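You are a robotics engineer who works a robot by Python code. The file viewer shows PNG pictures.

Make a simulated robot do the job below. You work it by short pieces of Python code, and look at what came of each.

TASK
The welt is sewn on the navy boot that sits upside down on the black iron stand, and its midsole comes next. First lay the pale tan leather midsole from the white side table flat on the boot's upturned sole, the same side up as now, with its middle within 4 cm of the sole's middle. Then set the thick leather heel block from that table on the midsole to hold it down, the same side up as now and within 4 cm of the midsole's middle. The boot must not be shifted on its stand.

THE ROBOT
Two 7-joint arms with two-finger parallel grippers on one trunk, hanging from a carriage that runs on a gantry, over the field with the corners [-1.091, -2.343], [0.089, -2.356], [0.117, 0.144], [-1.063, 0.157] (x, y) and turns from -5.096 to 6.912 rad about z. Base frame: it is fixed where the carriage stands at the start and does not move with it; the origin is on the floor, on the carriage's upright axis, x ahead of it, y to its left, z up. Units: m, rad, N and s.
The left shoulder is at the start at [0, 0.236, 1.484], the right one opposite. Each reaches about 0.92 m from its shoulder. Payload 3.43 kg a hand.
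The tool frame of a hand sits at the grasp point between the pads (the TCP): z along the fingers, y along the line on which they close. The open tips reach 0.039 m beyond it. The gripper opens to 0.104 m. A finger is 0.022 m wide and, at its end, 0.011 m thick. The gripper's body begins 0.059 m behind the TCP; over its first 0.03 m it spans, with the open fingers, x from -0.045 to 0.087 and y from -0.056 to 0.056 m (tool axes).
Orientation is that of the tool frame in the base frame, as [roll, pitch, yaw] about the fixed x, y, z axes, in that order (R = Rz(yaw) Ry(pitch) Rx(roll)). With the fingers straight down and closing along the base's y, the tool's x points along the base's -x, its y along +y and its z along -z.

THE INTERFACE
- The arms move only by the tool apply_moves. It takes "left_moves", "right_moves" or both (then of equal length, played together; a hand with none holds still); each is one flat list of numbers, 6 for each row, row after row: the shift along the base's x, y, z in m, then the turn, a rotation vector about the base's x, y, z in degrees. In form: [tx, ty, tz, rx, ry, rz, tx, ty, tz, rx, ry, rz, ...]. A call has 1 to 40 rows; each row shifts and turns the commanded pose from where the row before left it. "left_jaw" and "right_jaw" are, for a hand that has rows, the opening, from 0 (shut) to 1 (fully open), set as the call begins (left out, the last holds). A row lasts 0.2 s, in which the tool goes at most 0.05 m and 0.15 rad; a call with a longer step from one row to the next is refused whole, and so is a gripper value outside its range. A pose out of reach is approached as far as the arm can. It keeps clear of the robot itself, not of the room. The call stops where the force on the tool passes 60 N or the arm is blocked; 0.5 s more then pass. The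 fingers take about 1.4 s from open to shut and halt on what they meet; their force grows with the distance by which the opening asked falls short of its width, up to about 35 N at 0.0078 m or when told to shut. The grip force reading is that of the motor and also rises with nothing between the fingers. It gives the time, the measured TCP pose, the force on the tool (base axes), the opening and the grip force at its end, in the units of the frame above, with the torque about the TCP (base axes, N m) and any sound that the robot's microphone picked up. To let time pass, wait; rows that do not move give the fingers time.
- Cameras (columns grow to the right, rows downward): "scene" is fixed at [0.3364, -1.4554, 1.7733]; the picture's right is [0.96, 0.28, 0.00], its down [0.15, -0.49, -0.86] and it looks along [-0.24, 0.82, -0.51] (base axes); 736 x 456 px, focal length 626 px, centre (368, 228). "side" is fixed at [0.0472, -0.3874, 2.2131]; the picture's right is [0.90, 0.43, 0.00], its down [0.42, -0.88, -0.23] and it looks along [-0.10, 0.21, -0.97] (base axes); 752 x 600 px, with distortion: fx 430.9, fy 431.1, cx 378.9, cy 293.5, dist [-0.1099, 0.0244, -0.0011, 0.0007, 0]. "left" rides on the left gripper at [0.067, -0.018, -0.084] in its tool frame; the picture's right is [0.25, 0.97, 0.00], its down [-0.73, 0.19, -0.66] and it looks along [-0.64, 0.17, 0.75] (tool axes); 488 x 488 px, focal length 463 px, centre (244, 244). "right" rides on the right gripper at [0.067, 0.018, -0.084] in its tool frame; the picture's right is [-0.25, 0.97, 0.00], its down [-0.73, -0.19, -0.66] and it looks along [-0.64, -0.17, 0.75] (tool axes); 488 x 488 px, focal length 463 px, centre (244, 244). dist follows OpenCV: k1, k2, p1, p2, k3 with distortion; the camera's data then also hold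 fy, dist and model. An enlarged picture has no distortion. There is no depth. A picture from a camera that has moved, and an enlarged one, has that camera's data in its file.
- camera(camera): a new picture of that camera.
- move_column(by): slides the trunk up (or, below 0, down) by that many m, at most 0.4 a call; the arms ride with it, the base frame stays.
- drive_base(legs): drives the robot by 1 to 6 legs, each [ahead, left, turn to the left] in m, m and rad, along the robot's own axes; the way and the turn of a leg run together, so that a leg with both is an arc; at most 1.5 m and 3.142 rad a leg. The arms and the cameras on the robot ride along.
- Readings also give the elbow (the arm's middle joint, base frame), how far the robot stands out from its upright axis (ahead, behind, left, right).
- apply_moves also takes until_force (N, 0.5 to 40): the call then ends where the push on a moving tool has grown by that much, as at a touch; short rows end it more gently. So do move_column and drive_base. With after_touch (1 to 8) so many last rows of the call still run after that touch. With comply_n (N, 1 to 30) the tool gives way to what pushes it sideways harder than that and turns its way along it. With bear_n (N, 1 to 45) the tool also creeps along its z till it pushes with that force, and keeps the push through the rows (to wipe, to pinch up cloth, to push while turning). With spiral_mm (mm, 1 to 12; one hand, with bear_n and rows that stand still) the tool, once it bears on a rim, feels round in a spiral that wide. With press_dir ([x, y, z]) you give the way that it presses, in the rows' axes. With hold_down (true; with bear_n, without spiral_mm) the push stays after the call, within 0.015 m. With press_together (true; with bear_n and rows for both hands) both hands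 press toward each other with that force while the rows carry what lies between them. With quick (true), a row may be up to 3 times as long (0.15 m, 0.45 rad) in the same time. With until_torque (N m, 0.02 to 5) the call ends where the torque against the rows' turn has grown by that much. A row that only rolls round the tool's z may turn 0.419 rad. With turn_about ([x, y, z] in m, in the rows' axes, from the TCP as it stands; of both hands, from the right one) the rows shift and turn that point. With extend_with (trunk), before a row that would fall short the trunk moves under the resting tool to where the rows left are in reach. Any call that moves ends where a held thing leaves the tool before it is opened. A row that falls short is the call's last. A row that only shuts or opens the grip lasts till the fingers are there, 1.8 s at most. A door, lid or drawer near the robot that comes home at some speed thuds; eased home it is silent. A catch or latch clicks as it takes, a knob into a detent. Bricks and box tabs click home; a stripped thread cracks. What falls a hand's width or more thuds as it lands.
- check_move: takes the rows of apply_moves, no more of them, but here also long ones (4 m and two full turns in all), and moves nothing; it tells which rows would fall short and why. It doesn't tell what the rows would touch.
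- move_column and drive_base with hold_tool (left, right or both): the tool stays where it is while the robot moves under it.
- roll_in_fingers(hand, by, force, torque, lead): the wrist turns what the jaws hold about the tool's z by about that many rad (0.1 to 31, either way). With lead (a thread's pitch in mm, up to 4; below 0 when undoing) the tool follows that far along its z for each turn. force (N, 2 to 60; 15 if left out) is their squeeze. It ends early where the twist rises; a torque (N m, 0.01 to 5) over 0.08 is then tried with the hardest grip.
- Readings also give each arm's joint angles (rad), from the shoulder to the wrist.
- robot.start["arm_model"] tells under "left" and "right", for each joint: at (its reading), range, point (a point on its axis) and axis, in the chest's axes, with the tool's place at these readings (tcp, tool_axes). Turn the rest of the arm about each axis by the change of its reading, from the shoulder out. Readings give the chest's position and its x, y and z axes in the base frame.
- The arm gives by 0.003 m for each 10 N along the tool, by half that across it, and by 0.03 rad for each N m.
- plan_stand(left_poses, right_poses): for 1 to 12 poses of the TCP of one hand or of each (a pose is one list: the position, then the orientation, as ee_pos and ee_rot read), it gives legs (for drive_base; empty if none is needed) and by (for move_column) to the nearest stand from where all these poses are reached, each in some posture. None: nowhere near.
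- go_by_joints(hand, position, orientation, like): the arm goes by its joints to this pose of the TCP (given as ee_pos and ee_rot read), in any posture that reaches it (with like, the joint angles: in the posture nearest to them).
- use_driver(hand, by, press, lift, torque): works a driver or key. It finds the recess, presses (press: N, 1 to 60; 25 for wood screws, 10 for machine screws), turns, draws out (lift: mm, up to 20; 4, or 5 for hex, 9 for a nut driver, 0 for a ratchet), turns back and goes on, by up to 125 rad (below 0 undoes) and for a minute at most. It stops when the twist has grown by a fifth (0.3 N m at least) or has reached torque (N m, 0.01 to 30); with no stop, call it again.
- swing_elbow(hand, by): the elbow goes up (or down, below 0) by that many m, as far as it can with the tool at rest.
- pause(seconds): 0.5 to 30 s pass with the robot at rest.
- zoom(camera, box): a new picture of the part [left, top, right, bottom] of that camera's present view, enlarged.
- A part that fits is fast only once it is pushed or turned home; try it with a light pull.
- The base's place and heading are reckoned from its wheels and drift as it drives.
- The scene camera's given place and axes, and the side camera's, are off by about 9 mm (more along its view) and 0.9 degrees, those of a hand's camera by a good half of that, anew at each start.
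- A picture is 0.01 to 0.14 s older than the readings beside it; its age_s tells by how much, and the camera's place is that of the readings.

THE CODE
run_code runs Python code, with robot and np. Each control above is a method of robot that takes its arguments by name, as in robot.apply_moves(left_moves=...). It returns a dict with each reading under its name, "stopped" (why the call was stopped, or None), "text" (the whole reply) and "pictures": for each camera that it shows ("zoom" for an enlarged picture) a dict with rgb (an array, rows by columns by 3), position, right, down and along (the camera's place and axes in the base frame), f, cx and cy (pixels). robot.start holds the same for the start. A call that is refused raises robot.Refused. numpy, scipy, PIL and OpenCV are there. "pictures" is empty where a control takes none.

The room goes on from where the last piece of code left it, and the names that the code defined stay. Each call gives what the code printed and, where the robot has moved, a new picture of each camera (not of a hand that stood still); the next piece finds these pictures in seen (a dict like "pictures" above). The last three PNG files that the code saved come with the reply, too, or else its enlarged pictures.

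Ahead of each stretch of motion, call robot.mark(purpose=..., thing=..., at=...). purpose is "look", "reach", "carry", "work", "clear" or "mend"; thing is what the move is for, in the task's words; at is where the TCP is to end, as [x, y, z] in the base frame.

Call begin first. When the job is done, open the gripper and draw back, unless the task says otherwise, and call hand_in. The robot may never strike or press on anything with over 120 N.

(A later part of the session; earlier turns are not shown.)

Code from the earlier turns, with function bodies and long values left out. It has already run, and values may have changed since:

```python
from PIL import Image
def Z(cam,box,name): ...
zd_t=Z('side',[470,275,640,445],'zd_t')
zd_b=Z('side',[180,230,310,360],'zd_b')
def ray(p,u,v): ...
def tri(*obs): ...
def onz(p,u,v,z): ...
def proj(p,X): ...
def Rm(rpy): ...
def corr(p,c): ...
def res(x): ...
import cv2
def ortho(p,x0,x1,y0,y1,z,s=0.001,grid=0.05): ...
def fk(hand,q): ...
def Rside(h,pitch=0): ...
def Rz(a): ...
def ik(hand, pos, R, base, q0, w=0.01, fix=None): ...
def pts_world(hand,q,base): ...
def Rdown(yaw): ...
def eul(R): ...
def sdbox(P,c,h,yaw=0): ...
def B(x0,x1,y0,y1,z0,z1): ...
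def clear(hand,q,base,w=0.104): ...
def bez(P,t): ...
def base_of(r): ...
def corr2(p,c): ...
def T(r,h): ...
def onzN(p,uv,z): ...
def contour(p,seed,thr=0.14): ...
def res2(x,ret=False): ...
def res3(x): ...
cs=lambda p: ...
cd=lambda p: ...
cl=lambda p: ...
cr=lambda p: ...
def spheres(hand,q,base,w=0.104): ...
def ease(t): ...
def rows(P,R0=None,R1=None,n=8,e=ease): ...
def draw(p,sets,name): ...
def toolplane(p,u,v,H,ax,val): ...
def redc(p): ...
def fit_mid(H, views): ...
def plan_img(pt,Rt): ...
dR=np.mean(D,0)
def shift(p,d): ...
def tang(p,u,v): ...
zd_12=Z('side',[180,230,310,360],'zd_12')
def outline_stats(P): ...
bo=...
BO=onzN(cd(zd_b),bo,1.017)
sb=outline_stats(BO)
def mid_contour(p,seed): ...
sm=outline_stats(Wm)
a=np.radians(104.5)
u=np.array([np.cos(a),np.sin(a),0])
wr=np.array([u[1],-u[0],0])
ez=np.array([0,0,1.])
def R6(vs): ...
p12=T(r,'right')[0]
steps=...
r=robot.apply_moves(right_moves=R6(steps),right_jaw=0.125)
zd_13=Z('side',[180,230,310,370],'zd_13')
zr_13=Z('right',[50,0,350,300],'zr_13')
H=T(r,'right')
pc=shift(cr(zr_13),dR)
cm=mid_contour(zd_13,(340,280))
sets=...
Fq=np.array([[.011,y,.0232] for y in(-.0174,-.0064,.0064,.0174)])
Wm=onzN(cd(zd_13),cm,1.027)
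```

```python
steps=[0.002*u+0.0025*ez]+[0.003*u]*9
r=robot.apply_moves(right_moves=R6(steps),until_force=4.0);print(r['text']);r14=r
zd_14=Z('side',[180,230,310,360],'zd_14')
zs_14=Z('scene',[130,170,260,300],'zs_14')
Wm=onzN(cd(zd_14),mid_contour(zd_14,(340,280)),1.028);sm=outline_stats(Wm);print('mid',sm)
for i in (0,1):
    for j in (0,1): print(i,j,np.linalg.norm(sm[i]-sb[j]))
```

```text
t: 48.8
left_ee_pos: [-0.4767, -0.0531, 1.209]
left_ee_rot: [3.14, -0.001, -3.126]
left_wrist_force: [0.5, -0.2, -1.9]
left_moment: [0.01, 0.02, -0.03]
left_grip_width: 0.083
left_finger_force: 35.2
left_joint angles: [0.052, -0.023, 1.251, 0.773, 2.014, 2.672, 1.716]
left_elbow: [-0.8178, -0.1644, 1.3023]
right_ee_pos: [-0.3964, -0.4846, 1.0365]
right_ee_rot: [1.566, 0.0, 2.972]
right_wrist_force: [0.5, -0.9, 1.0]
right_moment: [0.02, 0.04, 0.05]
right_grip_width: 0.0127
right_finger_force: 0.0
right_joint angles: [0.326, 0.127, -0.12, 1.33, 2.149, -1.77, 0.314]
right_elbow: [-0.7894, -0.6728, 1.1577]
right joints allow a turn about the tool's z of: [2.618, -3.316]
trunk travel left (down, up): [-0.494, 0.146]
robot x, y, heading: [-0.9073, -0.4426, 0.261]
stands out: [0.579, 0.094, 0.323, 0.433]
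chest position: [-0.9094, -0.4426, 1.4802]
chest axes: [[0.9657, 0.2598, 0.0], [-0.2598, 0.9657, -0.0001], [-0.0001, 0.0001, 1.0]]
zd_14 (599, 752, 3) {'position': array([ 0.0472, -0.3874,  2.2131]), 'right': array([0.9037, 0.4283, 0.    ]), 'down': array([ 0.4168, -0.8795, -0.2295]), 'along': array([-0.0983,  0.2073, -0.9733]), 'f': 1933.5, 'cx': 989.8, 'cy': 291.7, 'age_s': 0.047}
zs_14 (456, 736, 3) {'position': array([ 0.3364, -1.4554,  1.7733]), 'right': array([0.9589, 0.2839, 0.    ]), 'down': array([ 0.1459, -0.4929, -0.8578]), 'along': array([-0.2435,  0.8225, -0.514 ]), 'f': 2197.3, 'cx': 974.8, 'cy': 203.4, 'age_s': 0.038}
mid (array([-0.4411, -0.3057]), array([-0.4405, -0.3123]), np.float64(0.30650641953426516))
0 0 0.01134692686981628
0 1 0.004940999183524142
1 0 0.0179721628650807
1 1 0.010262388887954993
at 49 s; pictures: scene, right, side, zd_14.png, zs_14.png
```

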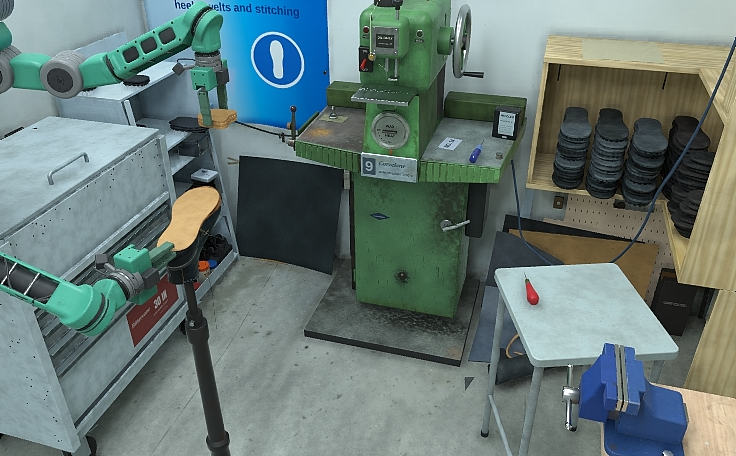

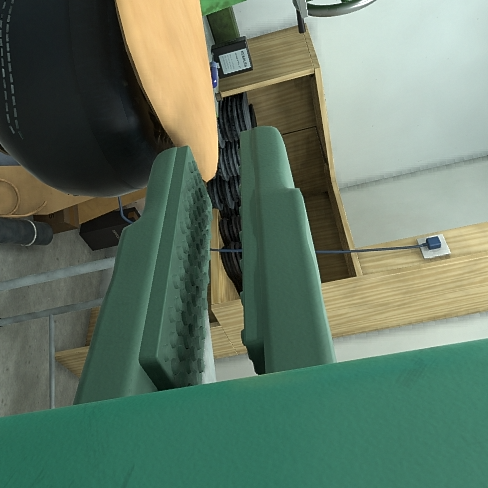

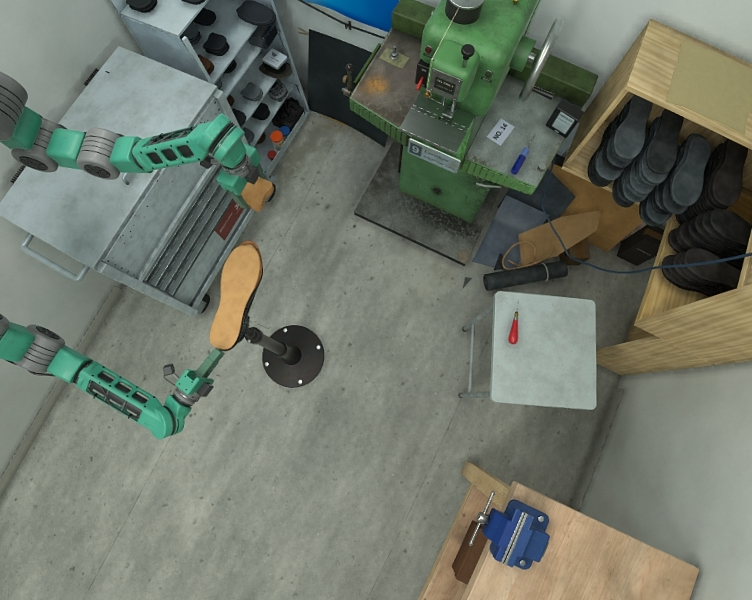

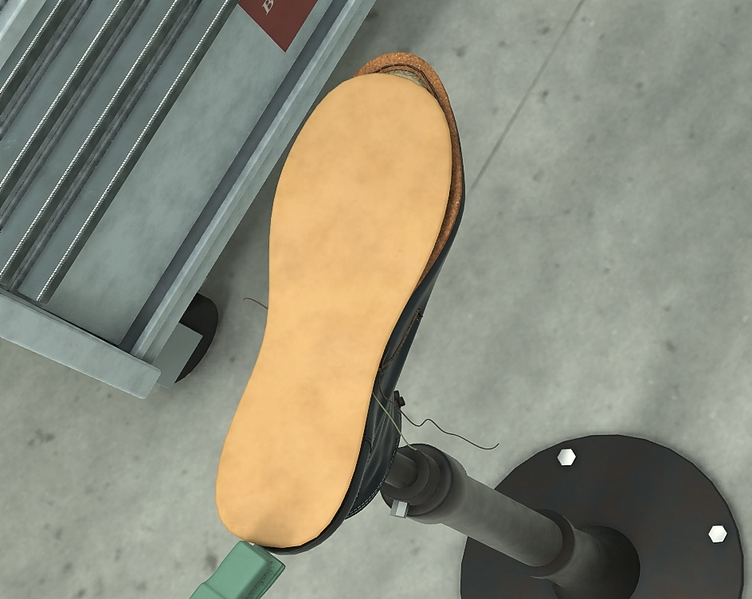

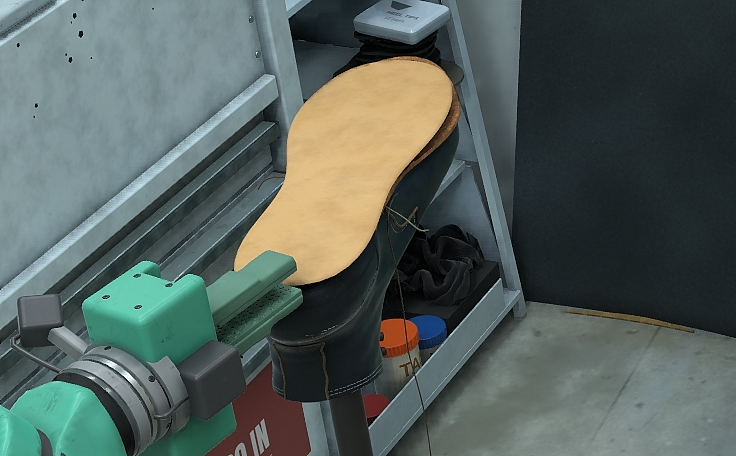

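```python
pr,Rr=T(r,'right');pl,Rl=T(r,'left')
tb=np.array([-0.438,-0.3075,1.081])
ml=rows([pl,[-0.445,-0.27,1.20],tb+[0,0,0.06],tb],n=13)
mr=rows([pr,pr-0.07*u,pr-0.12*Rr[:,2]+[0,0,0.03]],n=13,e=lambda t:np.sin(t*np.pi/2)**1.3)
ck=robot.check_move(left_moves=ml+[0,0,-0.02,0,0,0],right_moves=mr+[0]*6);print(ck['text'],np.linalg.norm(np.reshape(ml,(-1,6))[:,:3],axis=1).max(),mr[:12])
if 'fall short' not in ck['text']:
    robot.mark(purpose='carry',thing='thick leather heel block',at=[-0.438,-0.3075,1.070])
    r=robot.apply_moves(left_moves=ml,right_moves=mr,right_jaw=1.0);print(r['text']);r15=r
    zd_15=Z('side',[180,230,310,360],'zd_15')
    zs_15=Z('scene',[130,150,260,280],'zs_15')
```

```text
every row is in reach 0.043646115321798615 [0.0020138819232454197, -0.008589658172241776, 0.00012012080625845023, 0.0, 0.0, 0.0, 0.0021055198797944596, -0.012112964725906339, 0.000594430106182875, 0.0, 0.0, 0.0]
t: 51.6
left_ee_pos: [-0.4377, -0.3078, 1.0831]
left_ee_rot: [3.14, -0.001, -3.126]
left_wrist_force: [1.3, 0.0, -0.6]
left_moment: [0.03, -0.03, 0.05]
left_grip_width: 0.083
left_finger_force: 34.9
left_joint angles: [-0.438, 0.101, 0.785, 0.915, 2.323, 2.264, 2.515]
left_elbow: [-0.8075, -0.2425, 1.246]
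right_ee_pos: [-0.4163, -0.6031, 1.065]
right_ee_rot: [1.568, -0.001, 2.971]
right_wrist_force: [0.5, 0.4, -0.4]
right_moment: [0.02, -0.02, 0.02]
right_grip_width: 0.1034
right_finger_force: 0.2
right_joint angles: [0.613, 0.087, -0.068, 1.4, 2.311, -2.176, 0.609]
right_elbow: [-0.7926, -0.6856, 1.1619]
left joints allow a turn about the tool's z of: [5.76, -0.524]
right joints allow a turn about the tool's z of: [2.269, -3.491]
trunk travel left (down, up): [-0.494, 0.146]
robot x, y, heading: [-0.9073, -0.4426, 0.261]
stands out: [0.546, 0.099, 0.33, 0.538]
chest position: [-0.9094, -0.4425, 1.4802]
chest axes: [[0.9657, 0.2598, 0.0], [-0.2598, 0.9657, -0.0001], [0.0, 0.0001, 1.0]]
zd_15 (599, 752, 3) {'position': array([ 0.0472, -0.3874,  2.2131]), 'right': array([0.9037, 0.4283, 0.    ]), 'down': array([ 0.4168, -0.8795, -0.2295]), 'along': array([-0.0983,  0.2073, -0.9733]), 'f': 1933.5, 'cx': 989.8, 'cy': 291.7, 'age_s': 0.035}
zs_15 (456, 736, 3) {'position': array([ 0.3364, -1.4554,  1.7733]), 'right': array([0.9589, 0.2839, 0.    ]), 'down': array([ 0.1459, -0.4929, -0.8578]), 'along': array([-0.2435,  0.8225, -0.514 ]), 'f': 2197.3, 'cx': 974.8, 'cy': 273.6, 'age_s': 0.026}
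at 52 s; pictures: scene, right, left, side, zd_15.png, zs_15.png
```

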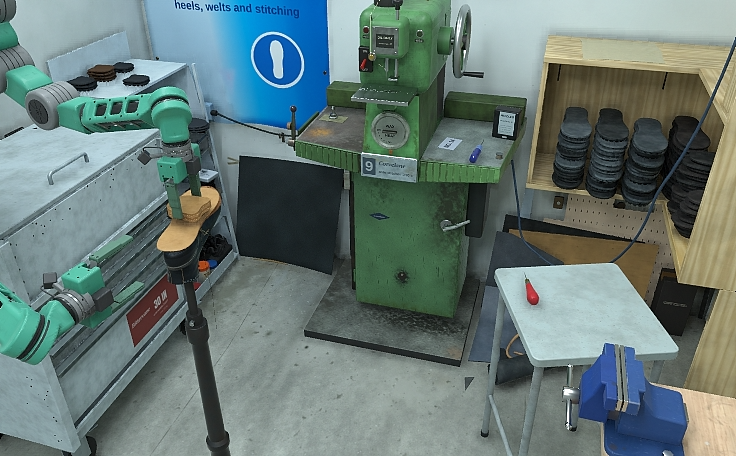

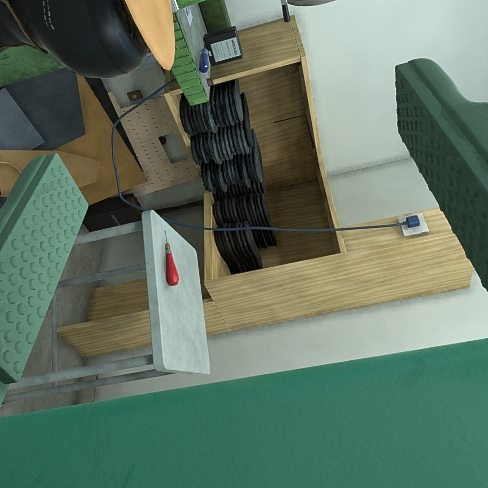

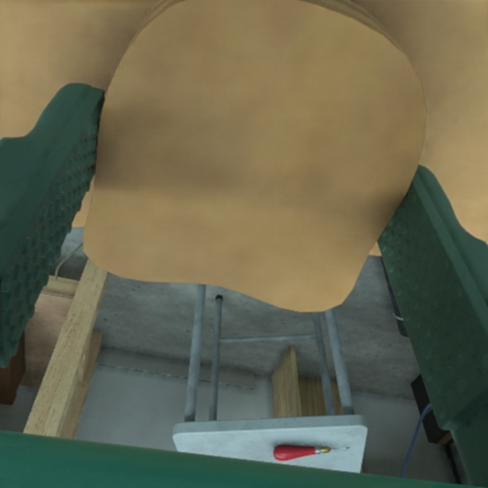

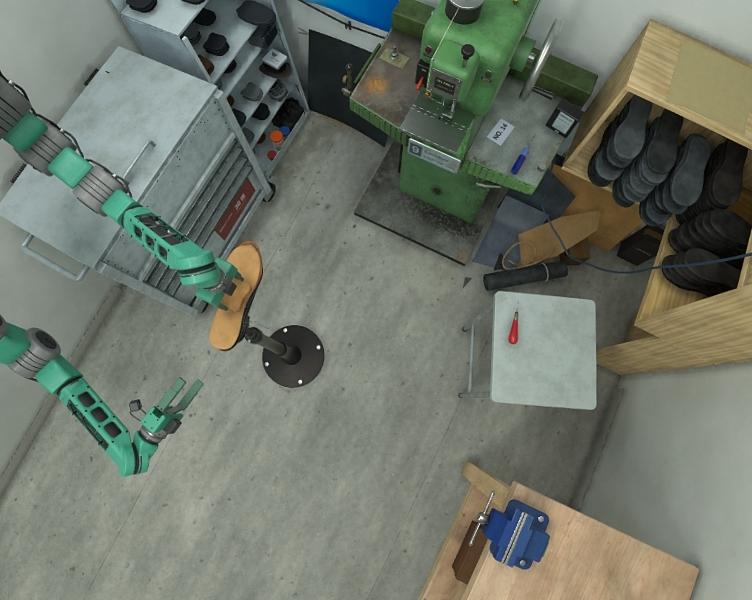

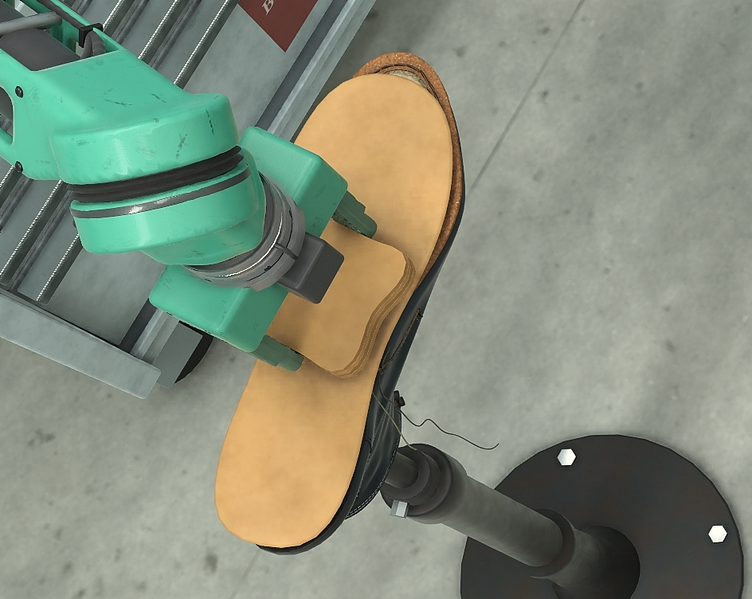

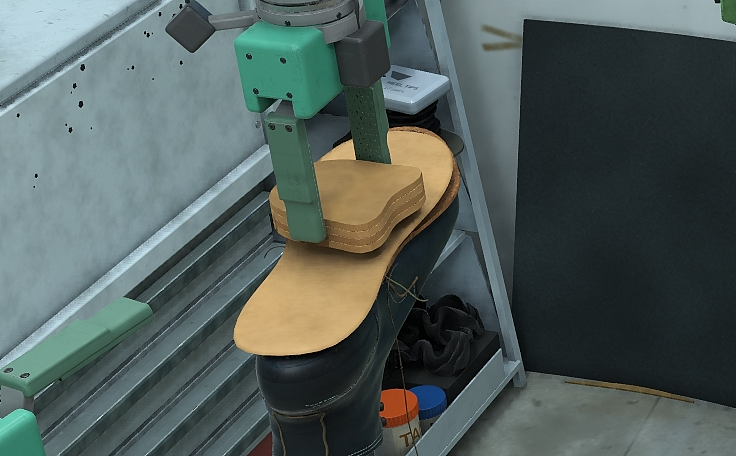

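```python
r=robot.apply_moves(left_moves=R6([-0.003*ez]*2+[-0.0015*ez]*9),until_force=2.5);print(r['text']);r16=r
zs_16=Z('scene',[130,150,260,280],'zs_16')
```

```text
t: 53.6
left_ee_pos: [-0.4393, -0.3084, 1.0715]
left_ee_rot: [3.142, -0.001, -3.126]
left_wrist_force: [-0.3, -0.4, 1.4]
left_moment: [-0.05, -0.04, -0.01]
left_grip_width: 0.083
left_finger_force: 34.8
left_joint angles: [-0.436, 0.105, 0.759, 0.918, 2.347, 2.231, 2.536]
left_elbow: [-0.8088, -0.2438, 1.2434]
right_ee_pos: [-0.4163, -0.6029, 1.0647]
right_ee_rot: [1.568, -0.001, 2.971]
right_wrist_force: [-0.3, 0.8, -0.3]
right_moment: [0.03, 0.0, 0.0]
right_grip_width: 0.1034
right_finger_force: 0.0
right_joint angles: [0.613, 0.089, -0.07, 1.4, 2.311, -2.176, 0.609]
right_elbow: [-0.7926, -0.6856, 1.1619]
left joints allow a turn about the tool's z of: [5.76, -0.524]
trunk travel left (down, up): [-0.494, 0.146]
robot x, y, heading: [-0.9073, -0.4426, 0.261]
stands out: [0.545, 0.099, 0.33, 0.538]
chest position: [-0.9094, -0.4424, 1.4802]
chest axes: [[0.9657, 0.2598, 0.0], [-0.2598, 0.9657, 0.0], [0.0, 0.0, 1.0]]
stopped in row 7 (left hand): the force on the tool changed by as much as was asked; the commanded pose now lies on the row's line, as far along as the tool got
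zs_16 (456, 736, 3) {'position': array([ 0.3364, -1.4554,  1.7733]), 'right': array([0.9589, 0.2839, 0.    ]), 'down': array([ 0.1459, -0.4929, -0.8578]), 'along': array([-0.2435,  0.8225, -0.514 ]), 'f': 2197.3, 'cx': 974.8, 'cy': 273.6, 'age_s': 0.02}
at 54 s; pictures: scene, left, side, zs_16.png
```

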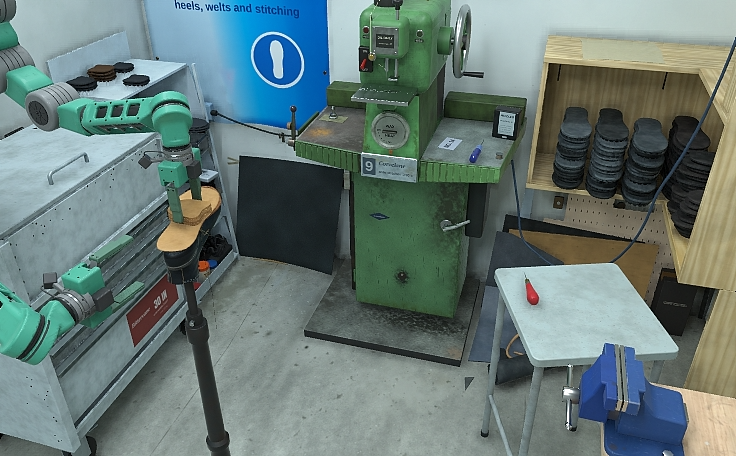

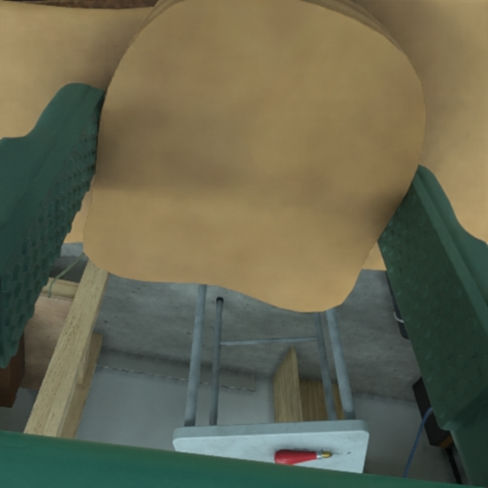

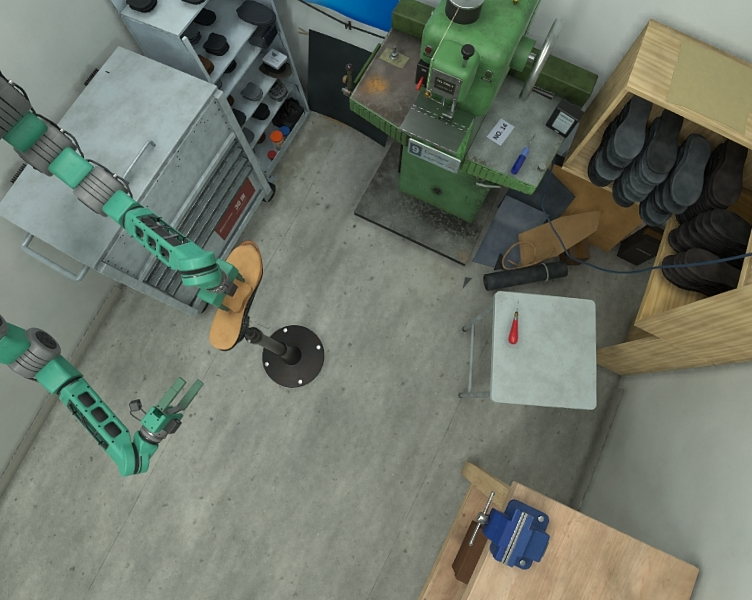

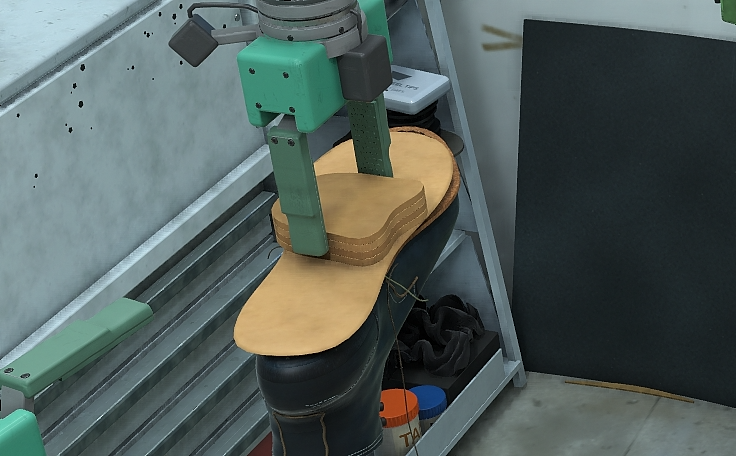

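```python
pl,Rl=T(r,'left');end=pl+[-0.03,0.04,0.135]
robot.mark(purpose='clear',thing='thick leather heel block',at=[float(v) for v in end])
r=robot.apply_moves(left_moves=[0]*6,left_jaw=0.97);print(r['left_grip_width'],r['left_wrist_force'],r['stopped'])
if r['left_grip_width']>0.095:
    r=robot.apply_moves(left_moves=rows([pl,pl+[0,0,0.05],pl+[0,0,0.10],end],n=7),left_jaw=1.0);print(r['text'])
    zd_17=Z('side',[180,230,310,360],'zd_17')
    zs_17=Z('scene',[130,170,260,300],'zs_17')
    za=robot.zoom(camera='side',box=[480,285,620,440])['pictures']['zoom'];print('awl',redc(za),redc(zd_t))
    a=[ortho(p,-0.56,-0.32,-0.50,-0.12,z,0.0006,0.02) for p,z in ((cd(zd_17),1.028),(cd(zd_17),1.051),(cs(zs_17),1.051))]
    Image.fromarray(np.hstack(a)).save('o2.png')
```

```text
0.1004 [0.0, -0.1, 0.0] None
t: 56.5
left_ee_pos: [-0.4671, -0.2665, 1.2066]
left_ee_rot: [-3.139, 0.0, -3.125]
left_wrist_force: [0.1, 0.0, -0.4]
left_moment: [0.02, 0.01, -0.06]
left_grip_width: 0.1033
left_finger_force: 0.0
left_joint angles: [-0.367, -0.093, 1.278, 0.82, 2.014, 2.677, 2.133]
left_elbow: [-0.8207, -0.2282, 1.2945]
right_ee_pos: [-0.4165, -0.603, 1.0647]
right_ee_rot: [1.566, -0.001, 2.971]
right_wrist_force: [0.3, 0.0, -0.1]
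right_moment: [0.01, -0.01, -0.04]
right_grip_width: 0.1034
right_finger_force: 0.0
right_joint angles: [0.613, 0.099, -0.086, 1.398, 2.309, -2.176, 0.602]
right_elbow: [-0.7954, -0.6894, 1.1649]
left joints allow a turn about the tool's z of: [5.236, -1.047]
trunk travel left (down, up): [-0.494, 0.146]
robot x, y, heading: [-0.9073, -0.4426, 0.261]
stands out: [0.536, 0.099, 0.327, 0.538]
chest position: [-0.9088, -0.4426, 1.4827]
chest axes: [[0.9657, 0.2598, -0.0001], [-0.2598, 0.9657, 0.0], [0.0001, 0.0, 1.0]]
zd_17 (599, 752, 3) {'position': array([ 0.0472, -0.3874,  2.2131]), 'right': array([0.9037, 0.4283, 0.    ]), 'down': array([ 0.4168, -0.8795, -0.2295]), 'along': array([-0.0983,  0.2073, -0.9733]), 'f': 1933.5, 'cx': 989.8, 'cy': 291.7, 'age_s': 0.036}
zs_17 (456, 736, 3) {'position': array([ 0.3364, -1.4554,  1.7733]), 'right': array([0.9589, 0.2839, 0.    ]), 'down': array([ 0.1459, -0.4929, -0.8578]), 'along': array([-0.2435,  0.8225, -0.514 ]), 'f': 2197.3, 'cx': 974.8, 'cy': 203.4, 'age_s': 0.028}
awl [0.3908 0.0262 0.715 ] [0.3929 0.0263 0.715 ]
at 56 s; pictures: scene, left, side, zd_17.png, zs_17.png, o2.png
```

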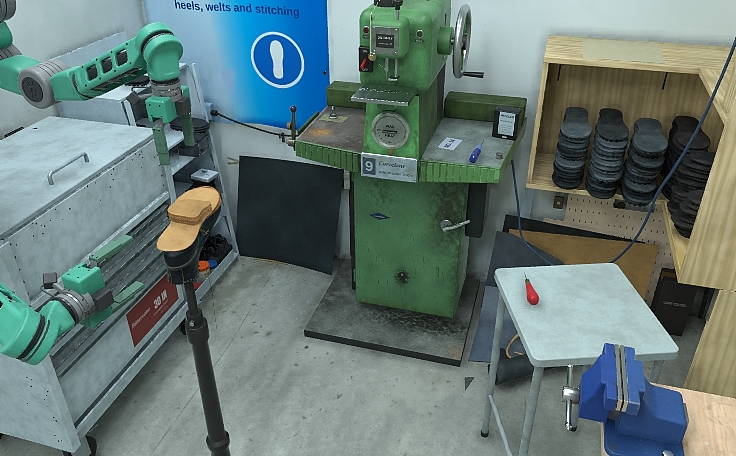

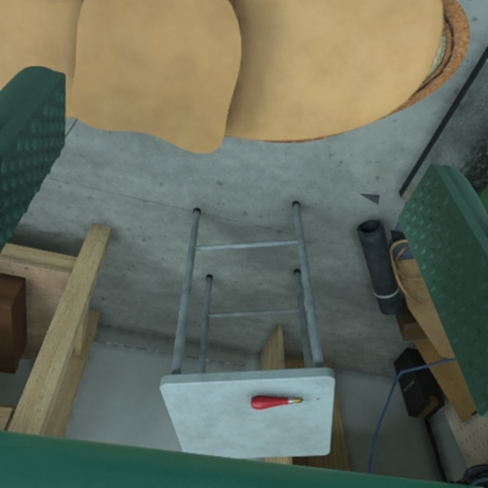

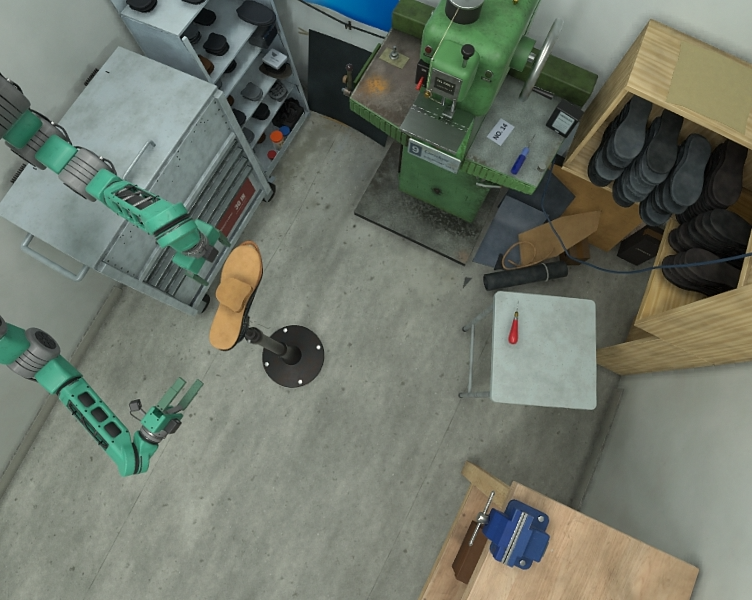

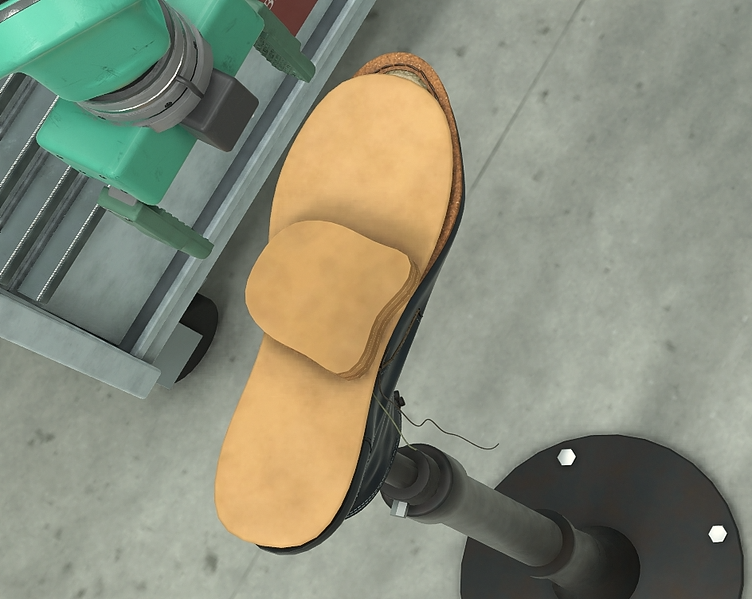

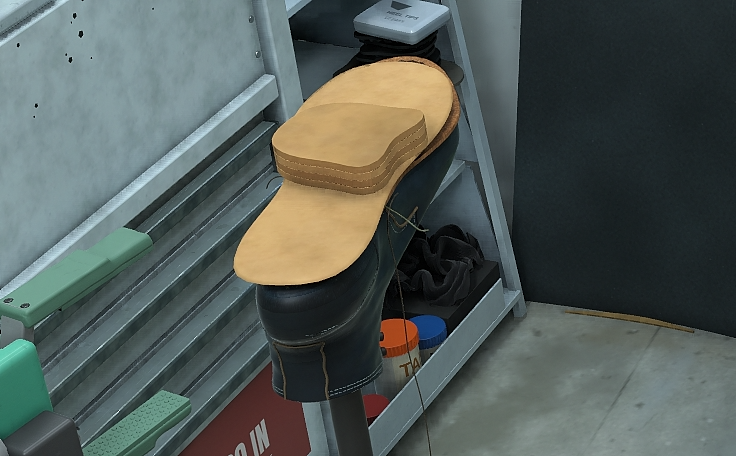

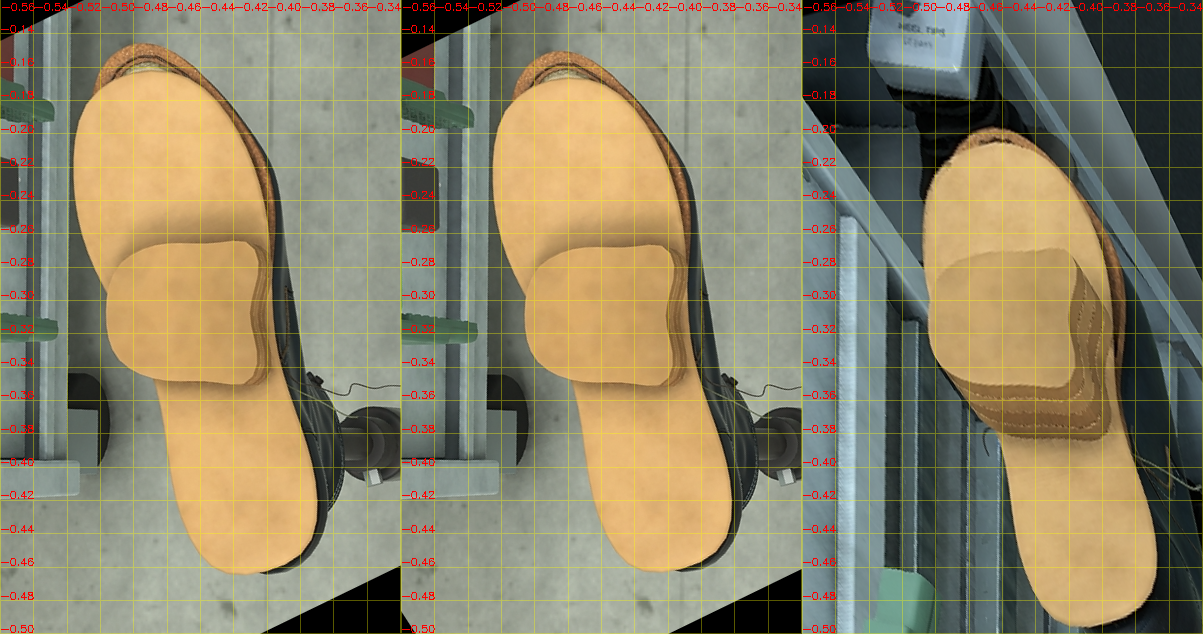

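Request:
hand_in()

```text
Handed in.
```

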